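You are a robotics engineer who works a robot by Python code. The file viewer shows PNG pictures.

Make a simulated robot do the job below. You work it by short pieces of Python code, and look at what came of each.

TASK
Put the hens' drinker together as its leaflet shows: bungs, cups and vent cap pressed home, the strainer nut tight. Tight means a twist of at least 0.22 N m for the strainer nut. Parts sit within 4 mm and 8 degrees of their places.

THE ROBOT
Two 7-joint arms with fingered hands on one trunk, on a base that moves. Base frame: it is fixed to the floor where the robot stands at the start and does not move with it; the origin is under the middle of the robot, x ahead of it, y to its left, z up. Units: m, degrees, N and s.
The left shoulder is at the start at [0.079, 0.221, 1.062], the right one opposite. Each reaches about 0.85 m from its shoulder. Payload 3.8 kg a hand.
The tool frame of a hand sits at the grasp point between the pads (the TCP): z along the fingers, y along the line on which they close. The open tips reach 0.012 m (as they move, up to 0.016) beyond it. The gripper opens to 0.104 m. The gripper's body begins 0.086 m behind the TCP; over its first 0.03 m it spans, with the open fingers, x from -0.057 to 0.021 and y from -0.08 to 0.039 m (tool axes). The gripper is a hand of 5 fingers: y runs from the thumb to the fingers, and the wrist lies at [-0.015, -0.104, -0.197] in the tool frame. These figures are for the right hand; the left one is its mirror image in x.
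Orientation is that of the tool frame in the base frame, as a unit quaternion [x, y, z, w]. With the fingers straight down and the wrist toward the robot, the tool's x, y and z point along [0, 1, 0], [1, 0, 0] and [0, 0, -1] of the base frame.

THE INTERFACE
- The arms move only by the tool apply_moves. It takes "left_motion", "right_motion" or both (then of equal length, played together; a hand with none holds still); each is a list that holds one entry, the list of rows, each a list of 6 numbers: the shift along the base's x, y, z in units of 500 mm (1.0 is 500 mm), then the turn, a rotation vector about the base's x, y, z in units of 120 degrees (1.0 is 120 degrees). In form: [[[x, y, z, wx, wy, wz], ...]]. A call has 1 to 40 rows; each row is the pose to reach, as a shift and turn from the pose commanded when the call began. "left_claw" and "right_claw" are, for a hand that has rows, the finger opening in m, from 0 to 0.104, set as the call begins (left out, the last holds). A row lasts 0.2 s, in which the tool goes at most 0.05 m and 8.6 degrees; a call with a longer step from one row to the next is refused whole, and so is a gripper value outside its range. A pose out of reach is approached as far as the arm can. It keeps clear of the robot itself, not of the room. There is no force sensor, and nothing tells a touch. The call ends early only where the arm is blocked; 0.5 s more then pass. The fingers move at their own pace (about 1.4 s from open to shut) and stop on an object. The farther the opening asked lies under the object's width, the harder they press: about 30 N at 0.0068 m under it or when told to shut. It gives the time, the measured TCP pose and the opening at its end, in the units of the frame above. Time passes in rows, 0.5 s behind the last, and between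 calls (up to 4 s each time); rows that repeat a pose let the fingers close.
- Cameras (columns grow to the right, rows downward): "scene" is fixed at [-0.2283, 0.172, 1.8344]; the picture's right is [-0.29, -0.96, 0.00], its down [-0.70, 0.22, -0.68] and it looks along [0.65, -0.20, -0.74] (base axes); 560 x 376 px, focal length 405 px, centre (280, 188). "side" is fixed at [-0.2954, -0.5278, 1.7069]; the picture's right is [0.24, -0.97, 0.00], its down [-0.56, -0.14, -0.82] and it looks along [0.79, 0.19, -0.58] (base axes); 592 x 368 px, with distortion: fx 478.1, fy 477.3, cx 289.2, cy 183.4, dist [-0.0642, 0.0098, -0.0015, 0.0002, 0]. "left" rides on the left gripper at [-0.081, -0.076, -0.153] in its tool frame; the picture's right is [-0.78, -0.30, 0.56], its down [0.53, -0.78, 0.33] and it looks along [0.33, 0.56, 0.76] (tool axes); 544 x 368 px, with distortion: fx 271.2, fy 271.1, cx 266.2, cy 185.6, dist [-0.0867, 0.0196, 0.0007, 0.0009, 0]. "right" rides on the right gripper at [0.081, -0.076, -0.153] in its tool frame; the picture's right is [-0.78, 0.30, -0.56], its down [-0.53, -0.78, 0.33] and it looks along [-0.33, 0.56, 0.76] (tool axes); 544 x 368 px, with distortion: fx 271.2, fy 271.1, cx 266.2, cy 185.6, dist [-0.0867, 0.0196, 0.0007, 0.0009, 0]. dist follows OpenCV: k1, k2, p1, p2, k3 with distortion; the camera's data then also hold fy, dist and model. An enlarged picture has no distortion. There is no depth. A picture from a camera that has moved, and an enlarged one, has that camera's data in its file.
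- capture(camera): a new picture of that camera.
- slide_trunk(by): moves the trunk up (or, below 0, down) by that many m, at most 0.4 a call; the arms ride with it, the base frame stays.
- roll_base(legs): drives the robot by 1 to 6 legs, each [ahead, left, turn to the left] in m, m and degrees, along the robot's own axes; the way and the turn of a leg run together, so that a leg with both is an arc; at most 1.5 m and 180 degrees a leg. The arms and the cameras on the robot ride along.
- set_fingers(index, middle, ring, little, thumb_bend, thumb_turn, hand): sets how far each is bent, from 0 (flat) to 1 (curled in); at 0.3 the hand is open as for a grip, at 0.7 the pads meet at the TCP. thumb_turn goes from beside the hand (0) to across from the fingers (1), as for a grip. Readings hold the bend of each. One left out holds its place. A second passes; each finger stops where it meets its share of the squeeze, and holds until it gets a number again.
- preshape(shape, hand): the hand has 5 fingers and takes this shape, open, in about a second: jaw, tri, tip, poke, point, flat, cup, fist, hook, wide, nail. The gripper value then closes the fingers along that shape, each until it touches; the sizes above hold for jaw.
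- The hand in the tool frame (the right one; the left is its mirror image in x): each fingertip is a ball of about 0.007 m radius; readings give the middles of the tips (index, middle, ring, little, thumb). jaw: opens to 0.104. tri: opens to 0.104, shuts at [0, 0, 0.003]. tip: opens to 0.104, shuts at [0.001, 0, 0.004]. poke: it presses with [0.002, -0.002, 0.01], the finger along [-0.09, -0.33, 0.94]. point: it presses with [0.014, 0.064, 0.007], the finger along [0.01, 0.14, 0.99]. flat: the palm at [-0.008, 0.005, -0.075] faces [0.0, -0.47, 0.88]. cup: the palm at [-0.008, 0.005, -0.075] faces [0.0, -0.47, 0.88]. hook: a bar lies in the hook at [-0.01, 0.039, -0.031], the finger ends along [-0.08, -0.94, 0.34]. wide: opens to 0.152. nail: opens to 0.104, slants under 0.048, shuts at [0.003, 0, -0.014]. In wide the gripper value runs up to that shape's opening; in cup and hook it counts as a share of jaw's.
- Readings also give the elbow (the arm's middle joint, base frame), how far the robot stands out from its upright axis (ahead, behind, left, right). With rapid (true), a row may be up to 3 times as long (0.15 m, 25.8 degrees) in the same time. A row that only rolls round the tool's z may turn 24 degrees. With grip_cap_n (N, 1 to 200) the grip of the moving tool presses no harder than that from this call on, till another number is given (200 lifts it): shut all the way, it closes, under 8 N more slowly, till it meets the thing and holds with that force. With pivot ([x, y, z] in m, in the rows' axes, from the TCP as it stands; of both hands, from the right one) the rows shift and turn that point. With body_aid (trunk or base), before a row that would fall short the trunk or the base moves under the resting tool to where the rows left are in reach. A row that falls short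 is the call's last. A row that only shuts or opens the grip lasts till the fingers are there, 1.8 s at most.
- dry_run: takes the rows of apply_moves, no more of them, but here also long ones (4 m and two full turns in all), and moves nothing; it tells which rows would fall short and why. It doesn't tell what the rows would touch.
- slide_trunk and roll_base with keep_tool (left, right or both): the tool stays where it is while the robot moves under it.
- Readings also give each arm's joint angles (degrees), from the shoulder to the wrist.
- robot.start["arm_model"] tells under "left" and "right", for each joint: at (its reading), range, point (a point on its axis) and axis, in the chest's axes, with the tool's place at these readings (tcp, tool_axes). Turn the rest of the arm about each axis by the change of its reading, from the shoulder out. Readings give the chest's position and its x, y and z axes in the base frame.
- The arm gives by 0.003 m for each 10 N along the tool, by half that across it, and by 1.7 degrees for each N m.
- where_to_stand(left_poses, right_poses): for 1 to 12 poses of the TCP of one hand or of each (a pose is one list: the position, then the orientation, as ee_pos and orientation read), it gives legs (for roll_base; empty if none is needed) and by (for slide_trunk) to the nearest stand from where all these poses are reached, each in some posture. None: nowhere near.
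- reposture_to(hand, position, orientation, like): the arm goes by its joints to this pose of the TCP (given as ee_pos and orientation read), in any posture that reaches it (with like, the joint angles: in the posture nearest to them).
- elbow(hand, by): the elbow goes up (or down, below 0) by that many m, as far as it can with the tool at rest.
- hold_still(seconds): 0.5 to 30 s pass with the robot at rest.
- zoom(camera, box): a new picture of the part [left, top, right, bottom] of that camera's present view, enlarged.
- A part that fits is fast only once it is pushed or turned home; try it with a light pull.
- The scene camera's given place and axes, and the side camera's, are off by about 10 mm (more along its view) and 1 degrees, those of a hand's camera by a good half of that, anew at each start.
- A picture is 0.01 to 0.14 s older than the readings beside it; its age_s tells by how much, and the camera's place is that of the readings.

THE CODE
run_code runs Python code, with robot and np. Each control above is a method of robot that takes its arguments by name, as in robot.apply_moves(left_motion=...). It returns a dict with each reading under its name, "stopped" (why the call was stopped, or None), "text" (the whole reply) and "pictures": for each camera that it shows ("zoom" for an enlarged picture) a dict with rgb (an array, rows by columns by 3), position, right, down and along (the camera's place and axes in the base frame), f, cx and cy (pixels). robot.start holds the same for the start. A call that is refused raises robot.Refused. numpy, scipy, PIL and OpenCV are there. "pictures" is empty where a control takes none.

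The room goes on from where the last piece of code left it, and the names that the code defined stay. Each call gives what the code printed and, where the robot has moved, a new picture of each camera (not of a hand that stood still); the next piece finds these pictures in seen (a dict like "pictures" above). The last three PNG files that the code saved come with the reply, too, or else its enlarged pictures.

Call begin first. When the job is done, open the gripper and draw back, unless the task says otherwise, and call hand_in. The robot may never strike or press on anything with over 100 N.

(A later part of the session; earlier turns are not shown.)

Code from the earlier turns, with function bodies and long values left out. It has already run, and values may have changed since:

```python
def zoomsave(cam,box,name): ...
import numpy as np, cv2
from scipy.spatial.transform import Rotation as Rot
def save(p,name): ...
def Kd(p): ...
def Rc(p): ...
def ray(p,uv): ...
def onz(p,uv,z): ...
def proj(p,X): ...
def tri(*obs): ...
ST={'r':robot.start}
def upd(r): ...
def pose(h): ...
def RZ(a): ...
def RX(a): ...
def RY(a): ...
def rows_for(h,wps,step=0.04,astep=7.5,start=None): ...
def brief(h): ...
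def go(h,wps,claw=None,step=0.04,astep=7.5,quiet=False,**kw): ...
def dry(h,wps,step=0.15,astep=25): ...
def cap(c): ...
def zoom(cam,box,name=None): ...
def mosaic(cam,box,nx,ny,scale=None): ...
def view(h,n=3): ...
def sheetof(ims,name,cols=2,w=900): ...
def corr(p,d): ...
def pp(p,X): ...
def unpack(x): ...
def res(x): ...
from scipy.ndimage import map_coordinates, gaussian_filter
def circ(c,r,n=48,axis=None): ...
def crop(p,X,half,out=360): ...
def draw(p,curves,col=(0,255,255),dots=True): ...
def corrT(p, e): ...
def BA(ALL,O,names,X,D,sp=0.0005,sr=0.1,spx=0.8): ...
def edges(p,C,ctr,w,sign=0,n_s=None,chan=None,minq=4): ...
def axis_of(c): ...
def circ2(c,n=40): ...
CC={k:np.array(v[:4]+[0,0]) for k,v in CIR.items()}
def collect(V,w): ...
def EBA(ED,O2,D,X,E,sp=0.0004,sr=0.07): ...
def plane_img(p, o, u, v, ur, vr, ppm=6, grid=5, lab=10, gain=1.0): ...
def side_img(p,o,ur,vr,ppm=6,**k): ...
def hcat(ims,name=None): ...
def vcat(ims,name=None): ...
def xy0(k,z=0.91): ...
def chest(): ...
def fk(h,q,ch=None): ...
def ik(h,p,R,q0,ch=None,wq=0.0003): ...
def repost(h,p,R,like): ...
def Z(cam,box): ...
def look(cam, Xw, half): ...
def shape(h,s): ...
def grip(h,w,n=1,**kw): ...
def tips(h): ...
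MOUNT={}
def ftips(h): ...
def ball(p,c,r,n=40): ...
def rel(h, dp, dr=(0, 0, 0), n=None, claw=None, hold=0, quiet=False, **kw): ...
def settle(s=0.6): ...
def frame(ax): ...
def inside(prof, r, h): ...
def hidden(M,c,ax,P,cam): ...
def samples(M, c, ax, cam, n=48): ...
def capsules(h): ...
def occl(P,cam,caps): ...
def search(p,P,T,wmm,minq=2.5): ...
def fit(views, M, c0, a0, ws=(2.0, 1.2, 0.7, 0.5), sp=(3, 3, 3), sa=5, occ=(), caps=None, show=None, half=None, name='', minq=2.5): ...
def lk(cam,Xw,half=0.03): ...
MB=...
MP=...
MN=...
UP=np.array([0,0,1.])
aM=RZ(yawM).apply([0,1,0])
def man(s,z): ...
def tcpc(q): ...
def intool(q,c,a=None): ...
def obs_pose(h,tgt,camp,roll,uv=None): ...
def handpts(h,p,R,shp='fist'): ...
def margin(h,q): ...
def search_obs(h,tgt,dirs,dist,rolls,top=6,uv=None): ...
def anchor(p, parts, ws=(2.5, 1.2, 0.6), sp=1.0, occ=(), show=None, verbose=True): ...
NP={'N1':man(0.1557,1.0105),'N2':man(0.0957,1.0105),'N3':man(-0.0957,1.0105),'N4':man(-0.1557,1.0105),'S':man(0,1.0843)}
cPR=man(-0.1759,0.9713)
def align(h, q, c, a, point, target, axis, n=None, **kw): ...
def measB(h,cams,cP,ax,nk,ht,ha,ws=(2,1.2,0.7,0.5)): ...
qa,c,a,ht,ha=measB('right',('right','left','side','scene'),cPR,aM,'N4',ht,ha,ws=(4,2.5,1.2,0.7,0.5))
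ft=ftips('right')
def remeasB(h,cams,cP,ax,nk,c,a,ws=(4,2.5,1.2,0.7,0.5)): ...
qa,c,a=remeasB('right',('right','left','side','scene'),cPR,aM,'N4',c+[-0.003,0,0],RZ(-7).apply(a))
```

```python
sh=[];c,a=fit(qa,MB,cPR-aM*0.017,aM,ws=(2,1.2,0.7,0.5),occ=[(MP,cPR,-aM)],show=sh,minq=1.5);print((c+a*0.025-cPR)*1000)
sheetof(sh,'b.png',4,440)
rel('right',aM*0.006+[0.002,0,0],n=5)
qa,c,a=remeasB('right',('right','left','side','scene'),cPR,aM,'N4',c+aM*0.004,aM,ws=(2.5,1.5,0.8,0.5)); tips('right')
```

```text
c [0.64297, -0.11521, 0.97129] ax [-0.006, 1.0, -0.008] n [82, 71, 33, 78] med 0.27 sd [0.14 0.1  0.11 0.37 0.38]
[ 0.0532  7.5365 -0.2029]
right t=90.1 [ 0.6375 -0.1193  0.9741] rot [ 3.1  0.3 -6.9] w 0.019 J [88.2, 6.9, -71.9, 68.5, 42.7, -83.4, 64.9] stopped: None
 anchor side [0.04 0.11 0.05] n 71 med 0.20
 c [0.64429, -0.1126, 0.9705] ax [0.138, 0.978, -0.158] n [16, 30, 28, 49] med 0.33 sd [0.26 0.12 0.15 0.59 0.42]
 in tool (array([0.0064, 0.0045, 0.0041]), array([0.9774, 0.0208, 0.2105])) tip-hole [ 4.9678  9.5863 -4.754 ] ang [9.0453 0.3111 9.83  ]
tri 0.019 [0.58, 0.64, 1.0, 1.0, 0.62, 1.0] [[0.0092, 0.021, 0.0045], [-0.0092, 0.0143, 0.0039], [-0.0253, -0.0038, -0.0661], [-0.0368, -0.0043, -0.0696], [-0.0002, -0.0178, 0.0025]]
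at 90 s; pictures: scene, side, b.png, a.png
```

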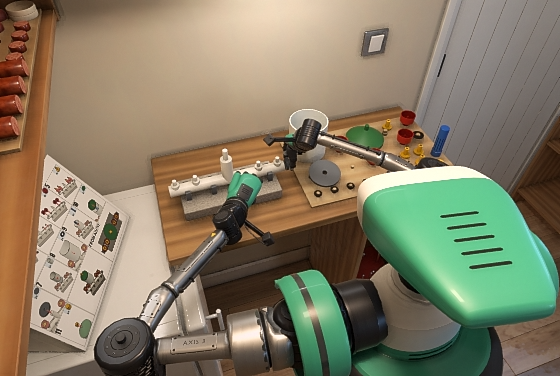

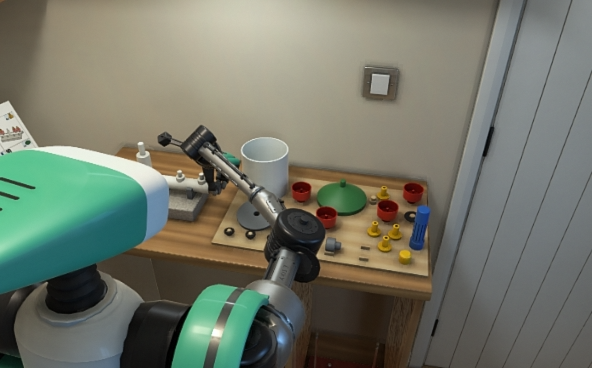

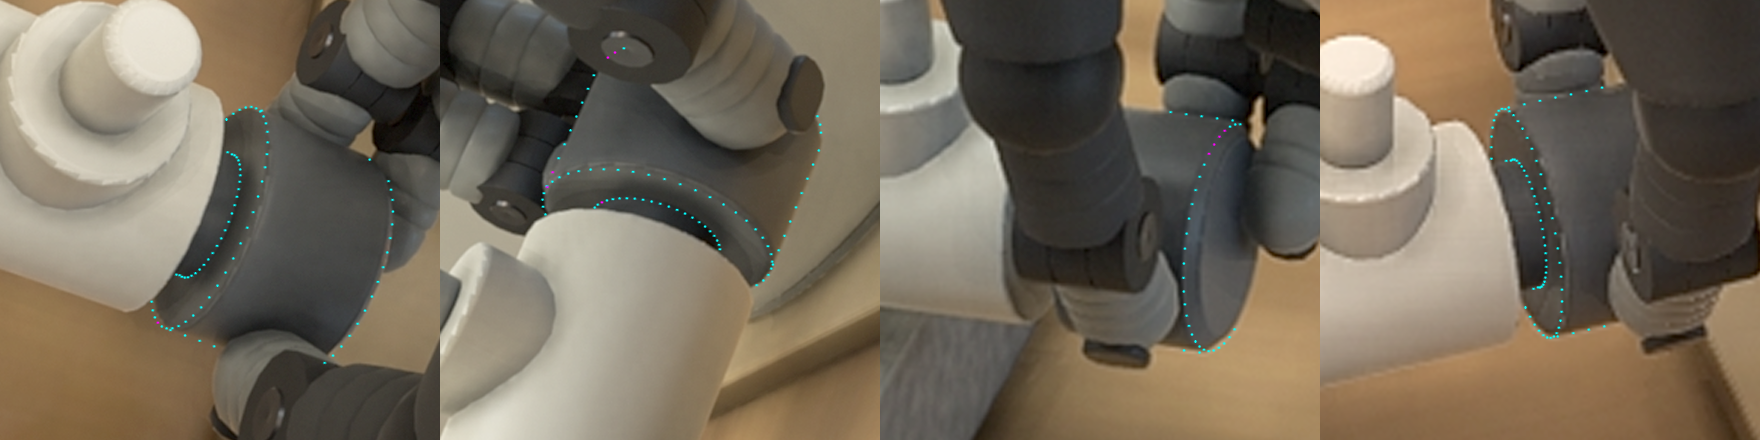

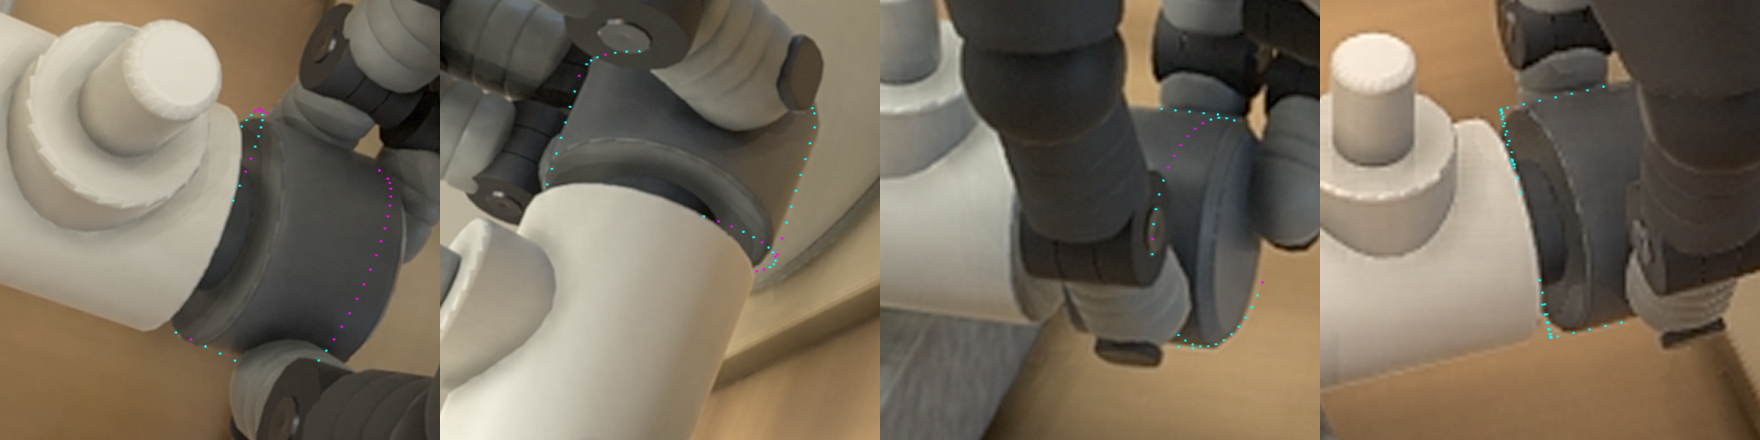

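```python
def score(p,P,T):
    uv=pp(p,P);t=pp(p,P+T*1e-4)-uv;t/=np.linalg.norm(t,axis=1)[:,None]+1e-12;N=np.c_[t[:,1],-t[:,0]]
    if 'sm' not in p: p['sm']=cv2.GaussianBlur(p['rgb'].astype(np.float32),(0,0),1.0)
    f=lambda Q: np.sqrt(np.stack([map_coordinates(p['sm'][...,j],[Q[:,1],Q[:,0]],order=1,mode='nearest') for j in range(3)],-1)+8)
    return np.minimum(np.linalg.norm(f(uv+N)-f(uv-N),axis=1),1.5)
def scan(views,M,c,a,ds,occ=(),show=None,dirv=None):
    dirv=a if dirv is None else dirv; S=[]
    def pts(p,cc):
        P,T,I=samples(M,cc,a,p['position']);vis=~hidden(M,cc,a,P,p['position'])
        for m_,c_,a_ in occ: vis&=~hidden(m_,np.array(c_),np.array(a_),P,p['position'])
        if len(p.get('caps',[])): vis&=~occl(P,p['position'],p['caps'])
        return P[vis],T[vis]
    for d in ds:
        s=[score(p,*pts(p,c+dirv*d/1000)) for p in views]; S.append(np.concatenate(s).mean())
    S=np.array(S);d=ds[S.argmax()];print(' scan best %.2f mm, score %.2f (median %.2f)'%(d,S.max(),np.median(S)))
    if show is not None:
        for p in views:
            P=pts(p,c+dirv*d/1000)[0];q=crop(p,c+dirv*d/1000 if not len(P) else P.mean(0),M['half'],440)
            if M.get('gain'): q['rgb']=(255*(q['rgb']/255.)**(1/M['gain'])).astype(np.uint8)
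            show.append(draw(q,[P]))
    return d
def gapB(cams,cP,ax,nk):
    sh=[];qs=[lk(cam,cP-ax*0.01,0.04) for cam in cams]
    qa=[anchor(k,[(MN,NP[nk],UP),(MP,cP,-ax)],verbose=(k['cam'] in('side','scene')),sp=1.0 if k['cam'] in ('left','right') else 3) for k in qs]
    d=scan(qa,MB,cP-ax*0.011,ax,np.arange(-9,1.1,0.25),occ=[(MP,cP,-ax)],show=sh); sheetof(sh,'a.png',4,440); return d
gapB(('right','left','side','scene'),cPR,aM,'N4')
rel('right',aM*0.004,n=4)
gapB(('right','left','side','scene'),cPR,aM,'N4'); tips('right')
```

```text
anchor side [ 0.29  0.24 -0.13] n 71 med 0.19
 anchor scene [ 0.35 -0.03 -0.14] n 158 med 0.12
 scan best 0.50 mm, score 0.95 (median 0.62)
right t=91.1 [ 0.6385 -0.1177  0.9743] rot [ 3.   0.4 -7.2] w 0.019 J [88.3, 6.4, -71.9, 68.0, 42.6, -83.6, 65.0] stopped: None
 anchor side [ 0.13  0.17 -0.06] n 69 med 0.18
 anchor scene [ 0.3  -0.02 -0.09] n 158 med 0.12
 scan best 0.75 mm, score 0.95 (median 0.63)
tri 0.019 [0.58, 0.64, 1.0, 1.0, 0.62, 1.0] [[0.0092, 0.021, 0.0045], [-0.0092, 0.0143, 0.0039], [-0.0253, -0.0038, -0.0661], [-0.0368, -0.0043, -0.0696], [-0.0017, -0.0163, 0.0032]]
at 91 s; pictures: scene, side, a.png
```

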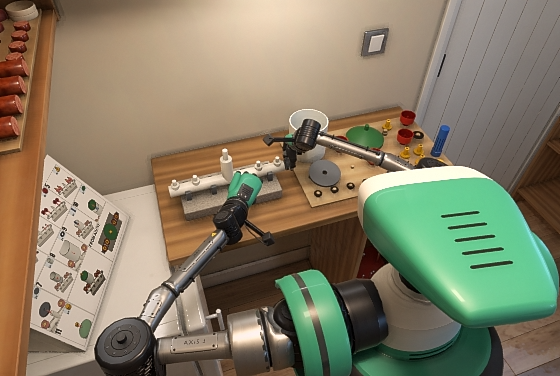

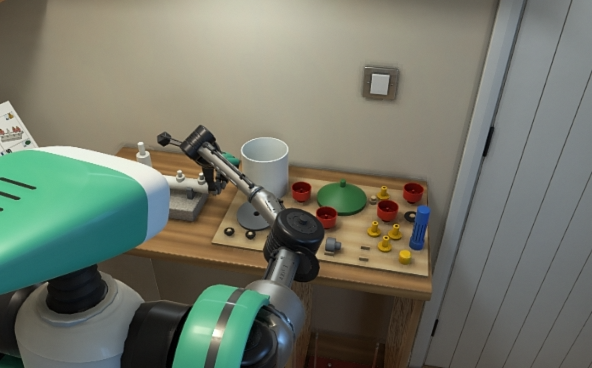

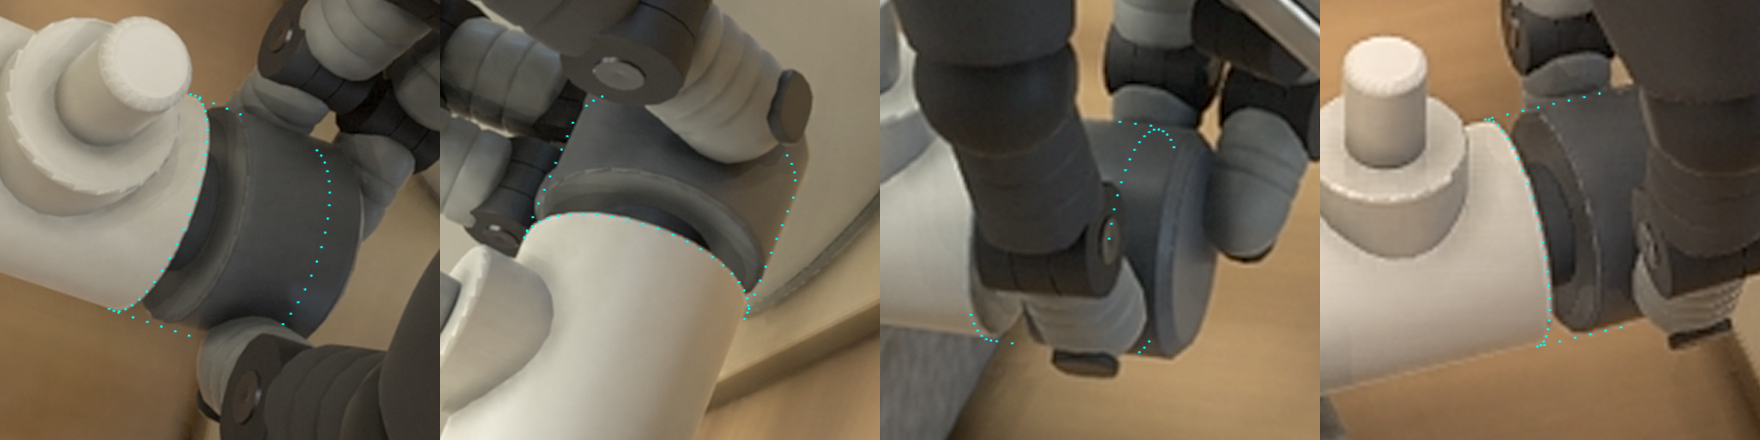

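```python
MB2=dict(MB); MB2['edges']=[('s',17,-9,17,9),('c',16.6,-10.2)]
def gapB(cams,cP,ax,nk,free=True):
    sh=[];qs=[lk(cam,cP-ax*0.01,0.04) for cam in cams]
    qa=[anchor(k,[(MN,NP[nk],UP),(MP,cP,-ax)],verbose=(k['cam'] in('side','scene')),sp=1.0 if k['cam'] in ('left','right') else 3) for k in qs]
    d=scan(qa,MB2,cP-ax*0.011,ax,np.arange(-9,1.1,0.25),occ=[(MP,cP,-ax)],show=None if free else sh)
    if free:
        c,a=fit(qa,MB if d<-3 else MB2,cP-ax*(0.011-d/1000),ax,ws=(1.2,0.7,0.5),occ=[(MP,cP,-ax)],show=sh,minq=1.5)
        print('  gap',((cP-c)@ax-0.011)*1000,'ang',np.degrees(np.cross(a,ax)))
    sheetof(sh,'a.png',4,440); return d
gapB(('right','left','side','scene'),cPR,aM,'N4')
rel('right',-aM*0.006,n=4)
gapB(('right','left','side','scene'),cPR,aM,'N4'); tips('right')
```

```text
anchor side [ 0.15  0.18 -0.07] n 69 med 0.18
 anchor scene [ 0.32 -0.03 -0.11] n 158 med 0.12
 scan best -4.75 mm, score 0.96 (median 0.68)
 c [0.64486, -0.11438, 0.97064] ax [-0.053, 0.999, -0.003] n [67, 58, 33, 72] med 0.26 sd [0.14 0.12 0.11 0.38 0.4 ]
  gap 5.69782131928696 ang [ 0.1582  0.0054 -1.0499]
right t=92.2 [ 0.6384 -0.1206  0.9745] rot [ 3.2  0.2 -6.7] w 0.019 J [88.0, 7.3, -71.7, 69.1, 42.6, -83.5, 65.0] stopped: None
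 anchor side [ 0.27  0.22 -0.16] n 85 med 0.20
 anchor scene [ 0.37 -0.05 -0.15] n 158 med 0.11
 scan best -4.75 mm, score 0.84 (median 0.59)
 c [0.64471, -0.11444, 0.97046] ax [-0.053, 0.999, -0.008] n [75, 63, 32, 74] med 0.28 sd [0.14 0.11 0.12 0.42 0.39]
  gap 5.752051365069892 ang [ 0.4721  0.0162 -1.0786]
tri 0.019 [0.58, 0.64, 1.0, 1.0, 0.62, 1.0] [[0.0092, 0.021, 0.0045], [-0.0092, 0.0143, 0.0039], [-0.0253, -0.0038, -0.0661], [-0.0368, -0.0043, -0.0696], [-0.0019, -0.0177, 0.0021]]
at 92 s; pictures: scene, side, a.png
```

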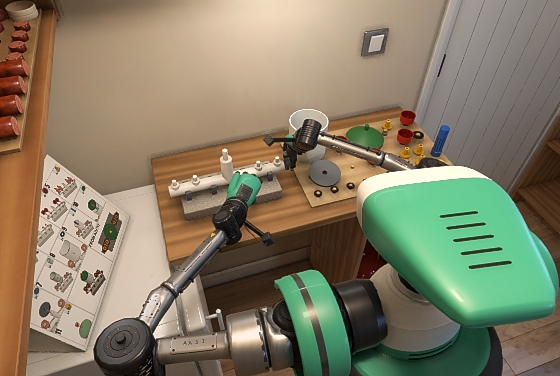

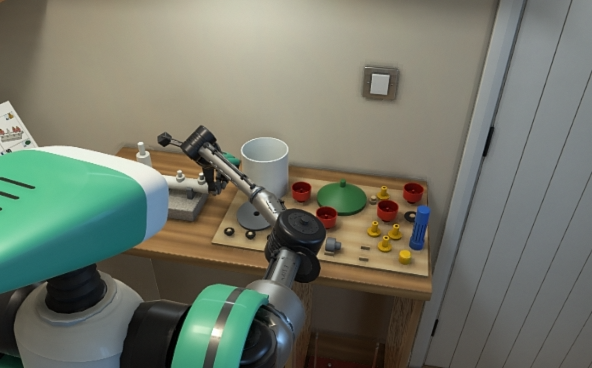

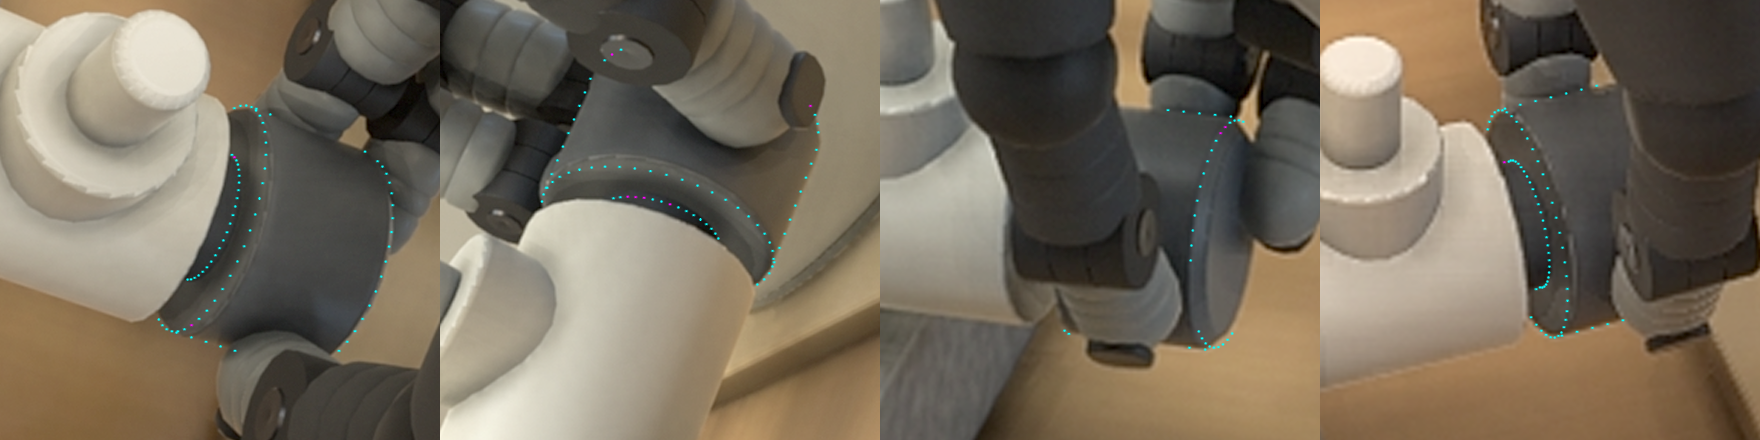

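```python
rel('right',-aM*0.003,n=2)
grip('right',0.052,grip_cap_n=200); tips('right')
rel('right',[0,0,0.05],n=4)
gapB(('right','left','side','scene'),cPR,aM,'N4')
def poke_pose(h,pt,d,roll):
    sx=1 if h=='right' else -1
    f=np.array([-0.09*sx,-0.33,0.94]);f/=np.linalg.norm(f);d=np.array(d)/np.linalg.norm(d)
    R=Rot.align_vectors([d,[1.,0,0]],[f,[0,1.,0]],weights=[1e4,1])[0];R=Rot.from_rotvec(d*np.radians(roll))*R
    return np.array(pt)-R.apply([0.002*sx,-0.002,0.01]),R
def boxpts(h,p,R):
    sx=1 if h=='right' else -1
    P=[[sx*x,y,z] for x in np.linspace(-0.052,0.023,4) for y in np.linspace(-0.055,0.041,4) for z in (-0.129,-0.08,-0.03)]
    return p+R.apply(np.array(P))
bk=cPR-aM*0.028
for el in (20,30):
  for roll in (-60,-45,-30,-15,0,15,30,45):
    d=aM*np.cos(np.radians(el))-UP*np.sin(np.radians(el)); p_,R_=poke_pose('right',bk,d,roll); B=boxpts('right',p_,R_)
    q,ep,er=ik('right',p_,R_,ST['r']['right_joint angles']); pts=fk('right',q)[2]
    print(el,roll,q,'%.3f'%ep,'zmin %.3f'%B[:,2].min(),'tank %.3f'%(np.linalg.norm(B[:,:2]-CC['T'][:2],axis=1).min()-0.063),'wrist',pts[5].round(2),'cam',(p_+R_.apply(MOUNT['right'][0])).round(2),'elb',pts[3].round(2))
```

```text
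right t=92.7 [ 0.6383 -0.1206  0.9743] rot [ 3.2  0.2 -6.6] w 0.019 J [87.9, 7.5, -71.7, 69.4, 42.6, -83.4, 64.8] stopped: None
tri 0.0524 [0.5, 0.5, 0.96, 0.97, 0.5, 1.0] [[0.0093, 0.0335, 0.0033], [-0.0097, 0.0327, 0.0041], [-0.0243, -0.0077, -0.0561], [-0.0377, -0.0079, -0.0622], [-0.0003, -0.034, 0.0031]]
right t=95.9 [ 0.6379 -0.1185  1.0239] rot [ 3.2  0.2 -6.3] w 0.0523 J [93.2, 6.4, -70.0, 67.7, 46.4, -86.7, 62.7] stopped: None
 anchor side [0.12 0.26 0.04] n 152 med 0.26
 anchor scene [ 0.55 -0.07 -0.26] n 154 med 0.11
 scan best -5.00 mm, score 0.97 (median 0.59)
 c [0.64475, -0.11392, 0.97014] ax [-0.104, 0.992, 0.07] n [91, 82, 69, 91] med 0.24 sd [0.09 0.09 0.1  0.35 0.36]
  gap 5.2319900402067185 ang [-3.9854 -0.1371 -4.0077]
20 -60 [ 66.   9. -70.  28.  20.  70.  83.] 0.000 zmin 0.899 tank -0.017 wrist [ 0.6  -0.33  0.87] cam [ 0.53 -0.28  0.95] elb [ 0.3 -0.4  1. ]
20 -45 [ 61.  23. -69.  57.  27.  45.  81.] 0.000 zmin 0.897 tank -0.010 wrist [ 0.56 -0.33  0.9 ] cam [ 0.51 -0.27  0.98] elb [ 0.28 -0.47  0.99]
20 -30 [ 57.  29. -67.  74.  40.  25.  77.] 0.000 zmin 0.901 tank 0.002 wrist [ 0.52 -0.31  0.92] cam [ 0.51 -0.26  1.01] elb [ 0.26 -0.5   0.98]
20 -15 [ 47.  28. -51.  85.  52.   1.  63.] 0.000 zmin 0.910 tank 0.009 wrist [ 0.5  -0.3   0.95] cam [ 0.51 -0.25  1.05] elb [ 0.23 -0.5   0.95]
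20 0 [ 39.  21. -36.  93.  32. -24.  80.] 0.000 zmin 0.923 tank 0.020 wrist [ 0.48 -0.3   0.99] cam [ 0.52 -0.24  1.08] elb [ 0.21 -0.47  0.92]
20 15 [ 42.  19. -36.  96.  26. -42.  95.] 0.000 zmin 0.928 tank 0.026 wrist [ 0.48 -0.28  1.03] cam [ 0.54 -0.23  1.11] elb [ 0.23 -0.46  0.93]
20 30 [ 49.  19. -39.  96.  28. -59. 107.] 0.000 zmin 0.927 tank 0.023 wrist [ 0.49 -0.26  1.07] cam [ 0.57 -0.22  1.13] elb [ 0.25 -0.46  0.95]
20 45 [ 58.  17. -42.  91.  35. -72. 115.] 0.000 zmin 0.930 tank 0.023 wrist [ 0.51 -0.25  1.12] cam [ 0.6  -0.21  1.14] elb [ 0.28 -0.45  0.98]
30 -60 [ 67.  18. -72.  43.  14.  58.  84.] 0.000 zmin 0.908 tank -0.017 wrist [ 0.6  -0.34  0.91] cam [ 0.53 -0.29  0.97] elb [ 0.3  -0.45  1.01]
30 -45 [ 65.  28. -72.  64.  23.  36.  83.] 0.000 zmin 0.906 tank -0.010 wrist [ 0.56 -0.34  0.93] cam [ 0.51 -0.27  1.  ] elb [ 0.28 -0.5   1.01]
30 -30 [ 62.  33. -70.  79.  39.  16.  75.] 0.000 zmin 0.910 tank 0.000 wrist [ 0.52 -0.32  0.95] cam [ 0.51 -0.25  1.03] elb [ 0.27 -0.52  1.01]
30 -15 [ 47.  28. -47.  89.  45. -11.  62.] 0.000 zmin 0.918 tank 0.007 wrist [ 0.5  -0.31  0.98] cam [ 0.51 -0.23  1.07] elb [ 0.23 -0.5   0.96]
30 0 [ 45.  24. -41.  95.  26. -31.  84.] 0.000 zmin 0.930 tank 0.018 wrist [ 0.48 -0.29  1.02] cam [ 0.52 -0.22  1.1 ] elb [ 0.23 -0.48  0.94]
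30 15 [ 47.  20. -40.  97.  22. -50.  95.] 0.000 zmin 0.940 tank 0.029 wrist [ 0.48 -0.26  1.06] cam [ 0.54 -0.2   1.12] elb [ 0.24 -0.47  0.95]
30 30 [ 54.  18. -43.  95.  25. -67. 105.] 0.000 zmin 0.939 tank 0.026 wrist [ 0.49 -0.24  1.09] cam [ 0.57 -0.19  1.14] elb [ 0.27 -0.45  0.97]
30 45 [ 67.  19. -52.  89.  36. -77. 119.] 0.000 zmin 0.942 tank 0.024 wrist [ 0.51 -0.22  1.13] cam [ 0.6  -0.18  1.16] elb [ 0.3  -0.46  1.02]
at 96 s; pictures: scene, right, side, a.png
```

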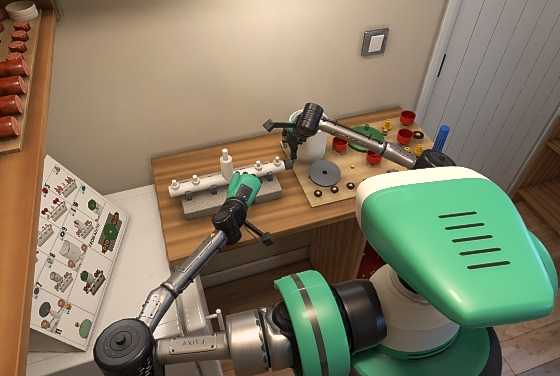

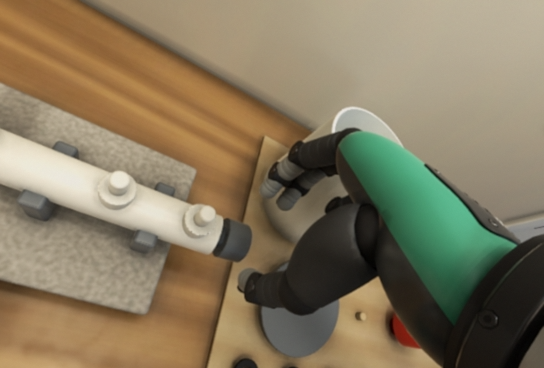

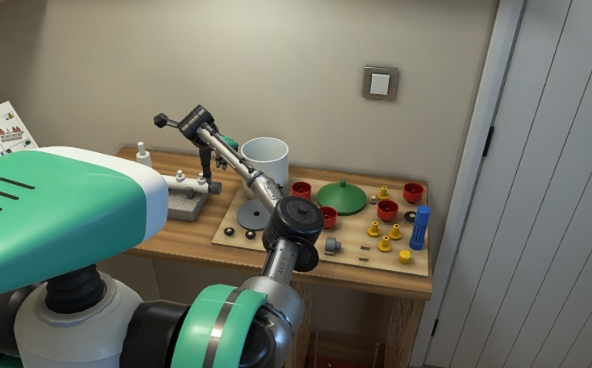

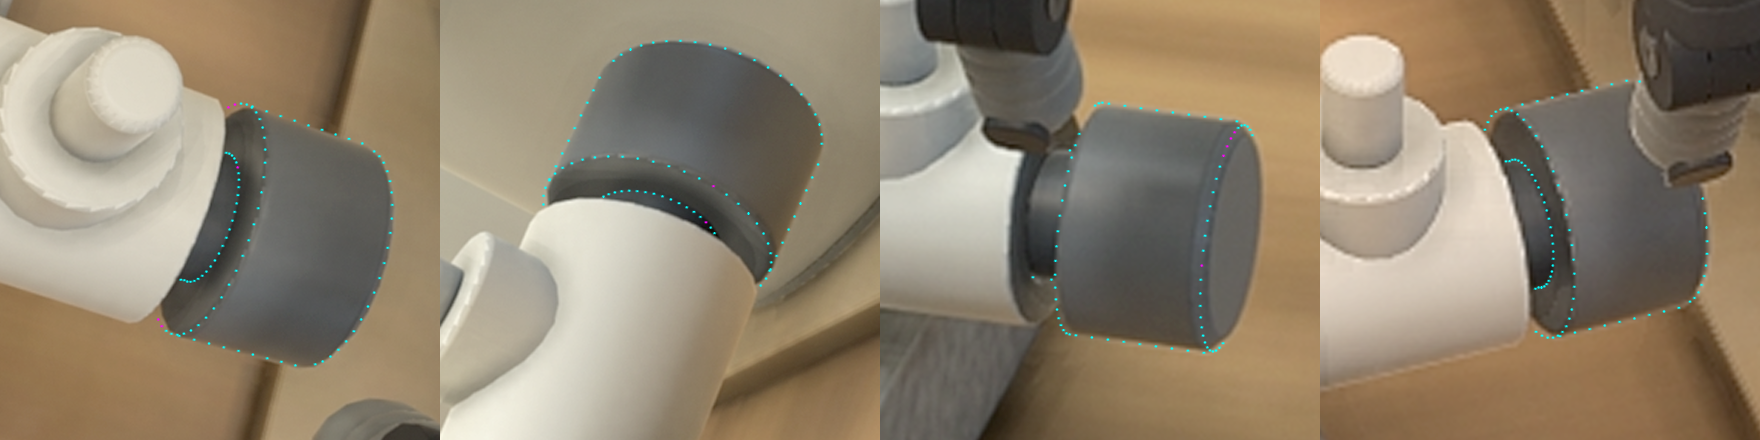

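```python
go('right',[([0.60,-0.13,1.07],None,0.02)])
shape('right','poke'); tips('right')
d=aM*np.cos(np.radians(33))-UP*np.sin(np.radians(33)); pP,RP=poke_pose('right',bk,d,28)
wps=[(pP+[-0.03,-0.03,0.07],RP),(pP-aM*0.014+[0,0,0.02],RP,0.015),(pP-aM*0.012,RP,0.008)]
print(robot.dry_run(right_motion=[rows_for('right',wps)])['text'])
go('right',wps)
qs=[lk(cam,bk,0.06) for cam in ('right','left','side','scene')]
tp_=pose('right')[0]+pose('right')[1].apply([0.002,-0.002,0.01])
sheetof([draw(k,[tp_,bk,ball(k,ftips('right')[0],0.007)]) for k in qs],'a.png',2,800)
```

```text
right t=97.0 [ 0.5977 -0.1306  1.0705] rot [ 3.3  0.1 -6.4] w 0.0523 J [95.2, 10.8, -66.6, 78.9, 48.6, -95.3, 65.4] stopped: None
poke 0.0 [0.7, 0.9, 0.93, 0.92, 1.0, 0.95] [[0.0023, 0.0033, 0.0039], [-0.009, -0.0036, -0.0422], [-0.0246, -0.0063, -0.0524], [-0.038, -0.0081, -0.0551], [0.0114, 0.0012, -0.0391]]
every row is in reach
right fingertips at the last pose, as now bent (base frame): [[0.647, -0.145, 0.974], [0.623, -0.182, 0.993], [0.609, -0.195, 0.988], [0.602, -0.201, 0.979], [0.636, -0.173, 1.006]]
right t=102.3 [ 0.6421 -0.1481  0.9743] rot [ 55.6  -3.6 -33.8] w 0.0 J [63.4, 27.1, -55.2, 96.1, 30.3, -62.1, 112.5] stopped: None
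at 102 s; pictures: scene, right, side, a.png
```

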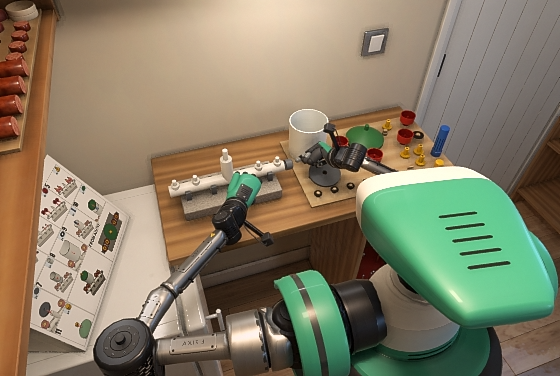

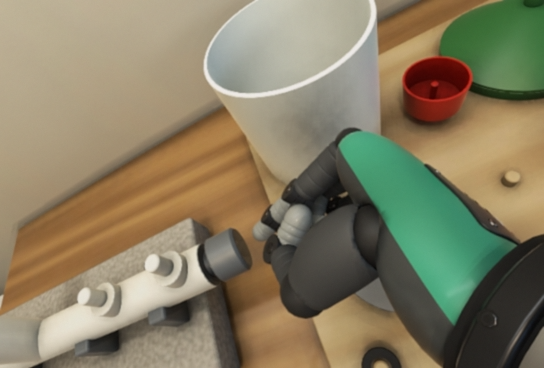

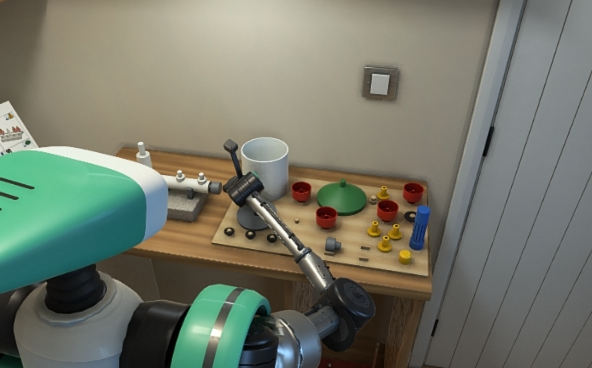

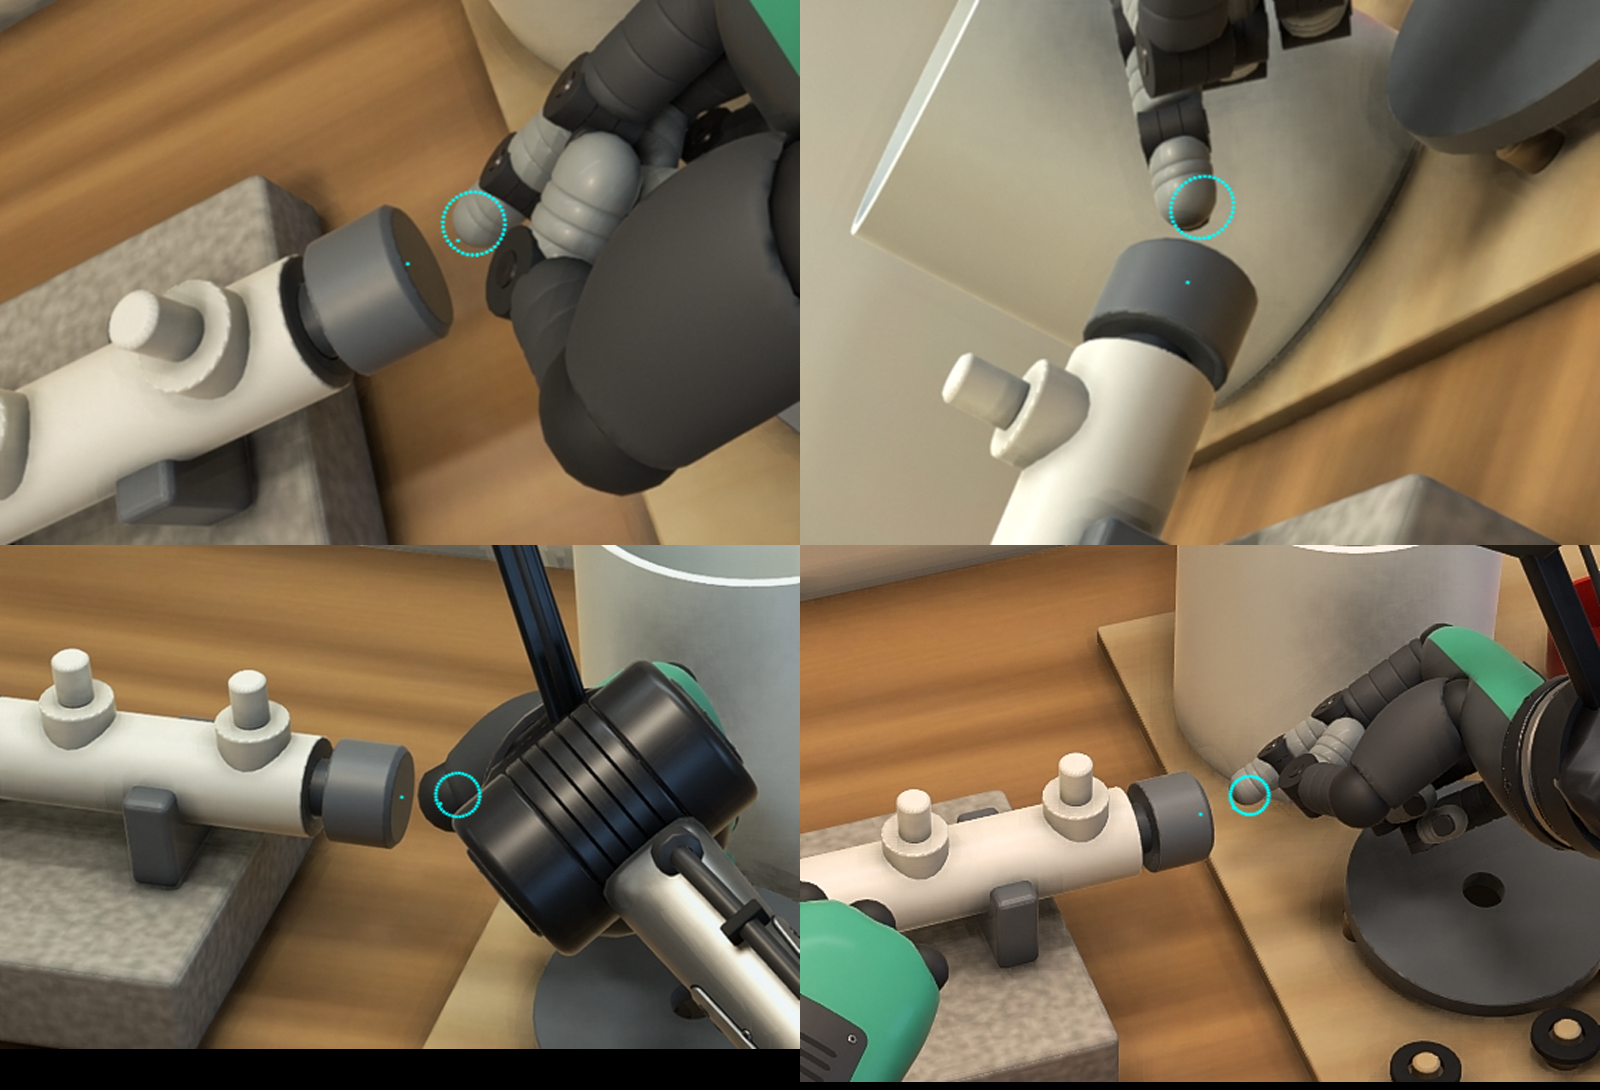

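```python
rel('right',aM*0.008+[-0.002,0,-0.003],n=3)
for s_ in (0.006,0.004,0.004):
    rel('right',aM*s_,n=4); 
    gapB(('right','left','scene'),cPR,aM,'N4',free=False)
tips('right')
```

```text
right t=103.2 [ 0.6382 -0.1399  0.972 ] rot [ 55.6  -3.6 -33.8] w 0.0 J [63.2, 25.8, -55.6, 95.8, 29.1, -62.5, 113.3] stopped: None
right t=104.6 [ 0.6415 -0.1346  0.9725] rot [ 55.6  -3.6 -33.8] w 0.0 J [63.4, 24.9, -55.8, 95.1, 28.5, -62.6, 113.5] stopped: None
 anchor scene [ 0.49 -0.06 -0.21] n 158 med 0.12
 scan best -5.00 mm, score 0.75 (median 0.47)
right t=105.8 [ 0.6407 -0.1339  0.9725] rot [ 55.4  -3.9 -33.9] w 0.0 J [63.5, 24.5, -55.9, 94.9, 28.3, -62.9, 113.6] stopped: None
 anchor scene [ 0.49 -0.06 -0.21] n 158 med 0.12
 scan best -5.00 mm, score 0.94 (median 0.54)
right t=106.8 [ 0.6415 -0.133   0.9722] rot [ 55.4  -3.9 -34.1] w 0.0 J [63.5, 24.2, -55.9, 94.8, 28.0, -63.2, 113.7] stopped: None
 anchor scene [ 0.49 -0.06 -0.21] n 158 med 0.12
 scan best -4.75 mm, score 0.81 (median 0.50)
poke 0.0 [0.7, 0.93, 0.95, 0.96, 1.0, 1.0] [[0.0017, 0.0017, 0.0029], [-0.0084, -0.0033, -0.0467], [-0.0253, -0.0074, -0.0556], [-0.038, -0.0096, -0.0622], [0.0055, -0.0031, -0.0415]]
at 107 s; pictures: scene, right, side, a.png
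```

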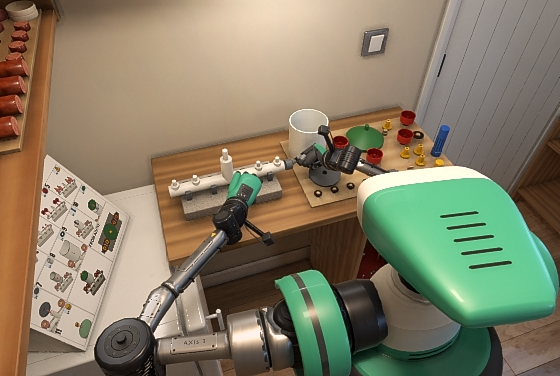

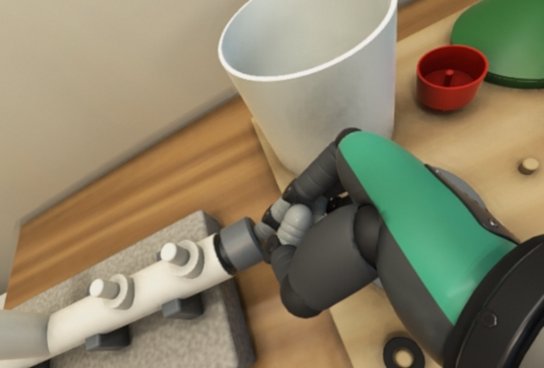

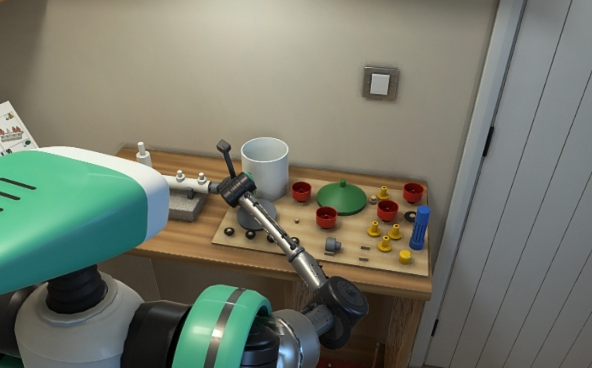

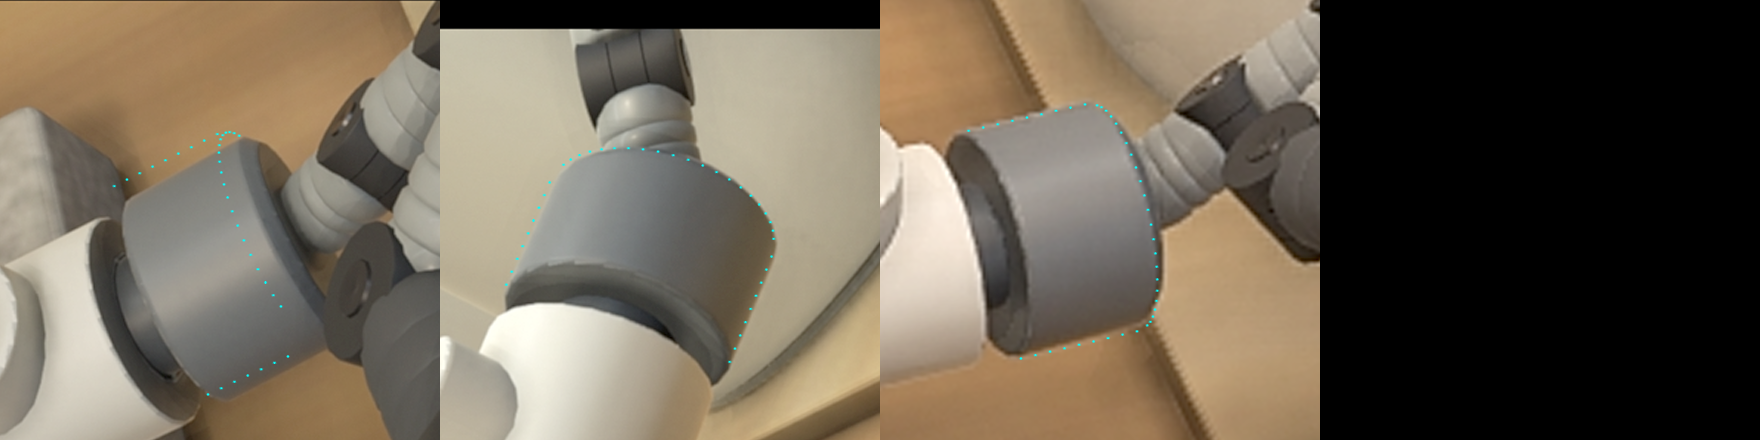

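```python
MBi=dict(MB); MBi['edges']=[('s',17,-9,17,10),('c',17,11),('c',16.6,-10.2)]
def poseB(cams,cP,ax,nk,g0=5,ws=(2,1.2,0.7,0.5)):
    sh=[];qs=[lk(cam,cP-ax*0.01,0.04) for cam in cams]
    qa=[anchor(k,[(MN,NP[nk],UP),(MP,cP,-ax)],verbose=(k['cam'] in('side','scene')),sp=1.0 if k['cam'] in ('left','right') else 3) for k in qs]
    c,a=fit(qa,MBi if g0>2.5 else MB2,cP-ax*(0.011+g0/1000),ax,ws=ws,occ=[(MP,cP,-ax)],show=sh,minq=1.5)
    print('  gap',((cP-c)@ax-0.011)*1000,'off',np.round(1000*((c-cP)-((c-cP)@ax)*ax),2),'ang',np.degrees(np.cross(a,ax)))
    sheetof(sh,'a.png',len(sh),500); return qa,c,a
qa,c,a=poseB(('right','left','scene'),cPR,aM,'N4')
sheetof(qa,'b.png',3,600)
```

```text
anchor scene [ 0.49 -0.06 -0.21] n 158 med 0.12
 c [0.64458, -0.11372, 0.97056] ax [-0.108, 0.993, 0.046] n [16, 67, 73] med 0.22 sd [0.24 0.16 0.11 0.53 0.47]
  gap 5.030067255778612 off [ 1.26  0.04 -0.74] ang [-2.6444 -0.091  -4.2152]
at 107 s; pictures: a.png, b.png
```

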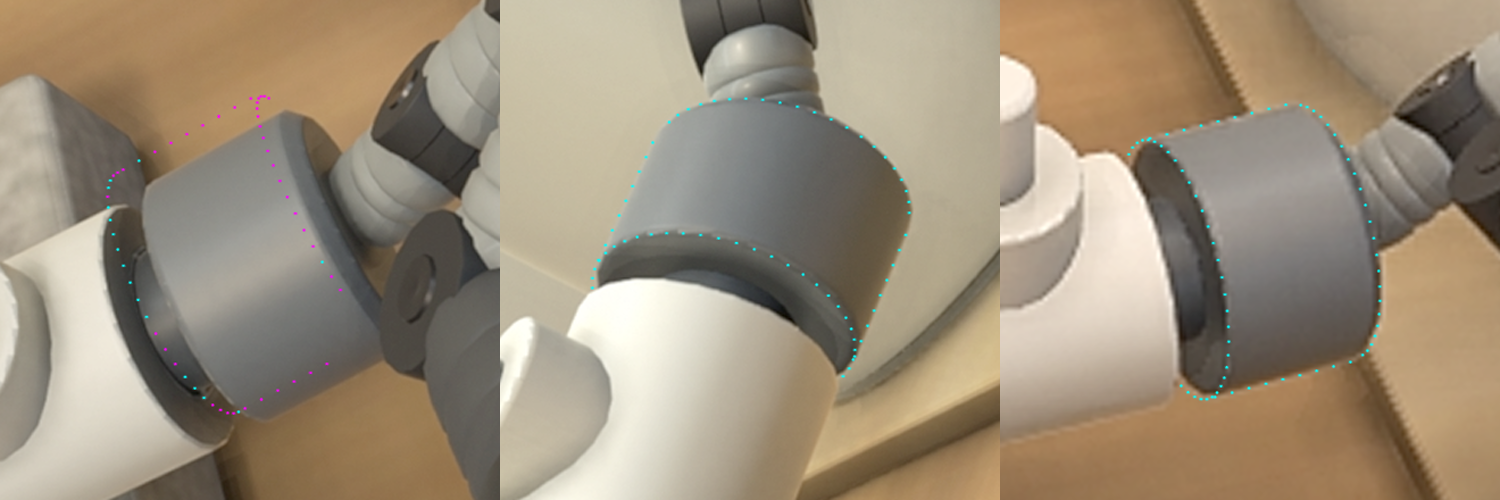

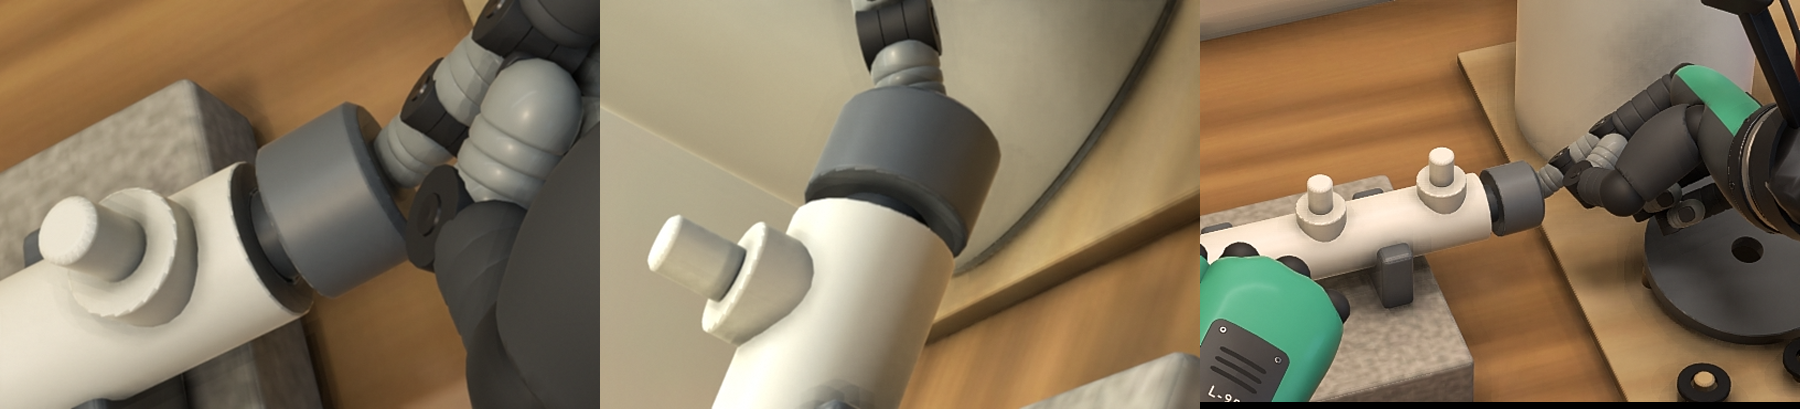

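```python
rel('right',[-0.003,0,0.002],n=3)
qa,c,a=poseB(('left','scene'),cPR,aM,'N4')
rel('right',aM*0.004,n=4)
qa,c,a=poseB(('left','scene'),cPR,aM,'N4',g0=3,ws=(3.5,2,1,0.5))
q=lk('right',cPR,0.04); q2=anchor(q,[(MN,NP['N4'],UP),(MP,cPR,-aM)],ws=(6,4,2.5,1.2,0.6),sp=3); save(q,'b.png')
```

```text
right t=107.9 [ 0.6383 -0.131   0.9739] rot [ 55.4  -3.9 -34.3] w 0.0 J [63.3, 24.3, -55.8, 95.6, 27.6, -63.8, 114.2] stopped: None
 anchor scene [ 0.43 -0.05 -0.16] n 158 med 0.11
 c [0.64386, -0.11278, 0.97084] ax [-0.039, 0.999, 0.022] n [66, 72] med 0.18 sd [0.24 0.19 0.15 0.59 0.45]
  gap 4.0601094226668 off [ 0.57  0.02 -0.46] ang [-1.2544 -0.0431 -0.2434]
right t=109.2 [ 0.6388 -0.1275  0.9731] rot [ 55.3  -3.9 -34.3] w 0.0 J [63.5, 23.6, -56.0, 95.0, 27.4, -63.8, 114.2] stopped: None
 anchor scene [-0.11  0.04  0.37] n 158 med 0.16
 c [0.64326, -0.1084, 0.97142] ax [-0.033, 0.999, -0.01] n [64, 67] med 0.12 sd [0.21 0.21 0.14 0.57 0.42]
  gap -0.3397204240459806 off [0.12 0.   0.12] ang [0.5984 0.0206 0.0725]
 anchor right [1.48 1.41 1.98] n 155 med 0.15
at 109 s; pictures: scene, right, side, a.png, b.png
```

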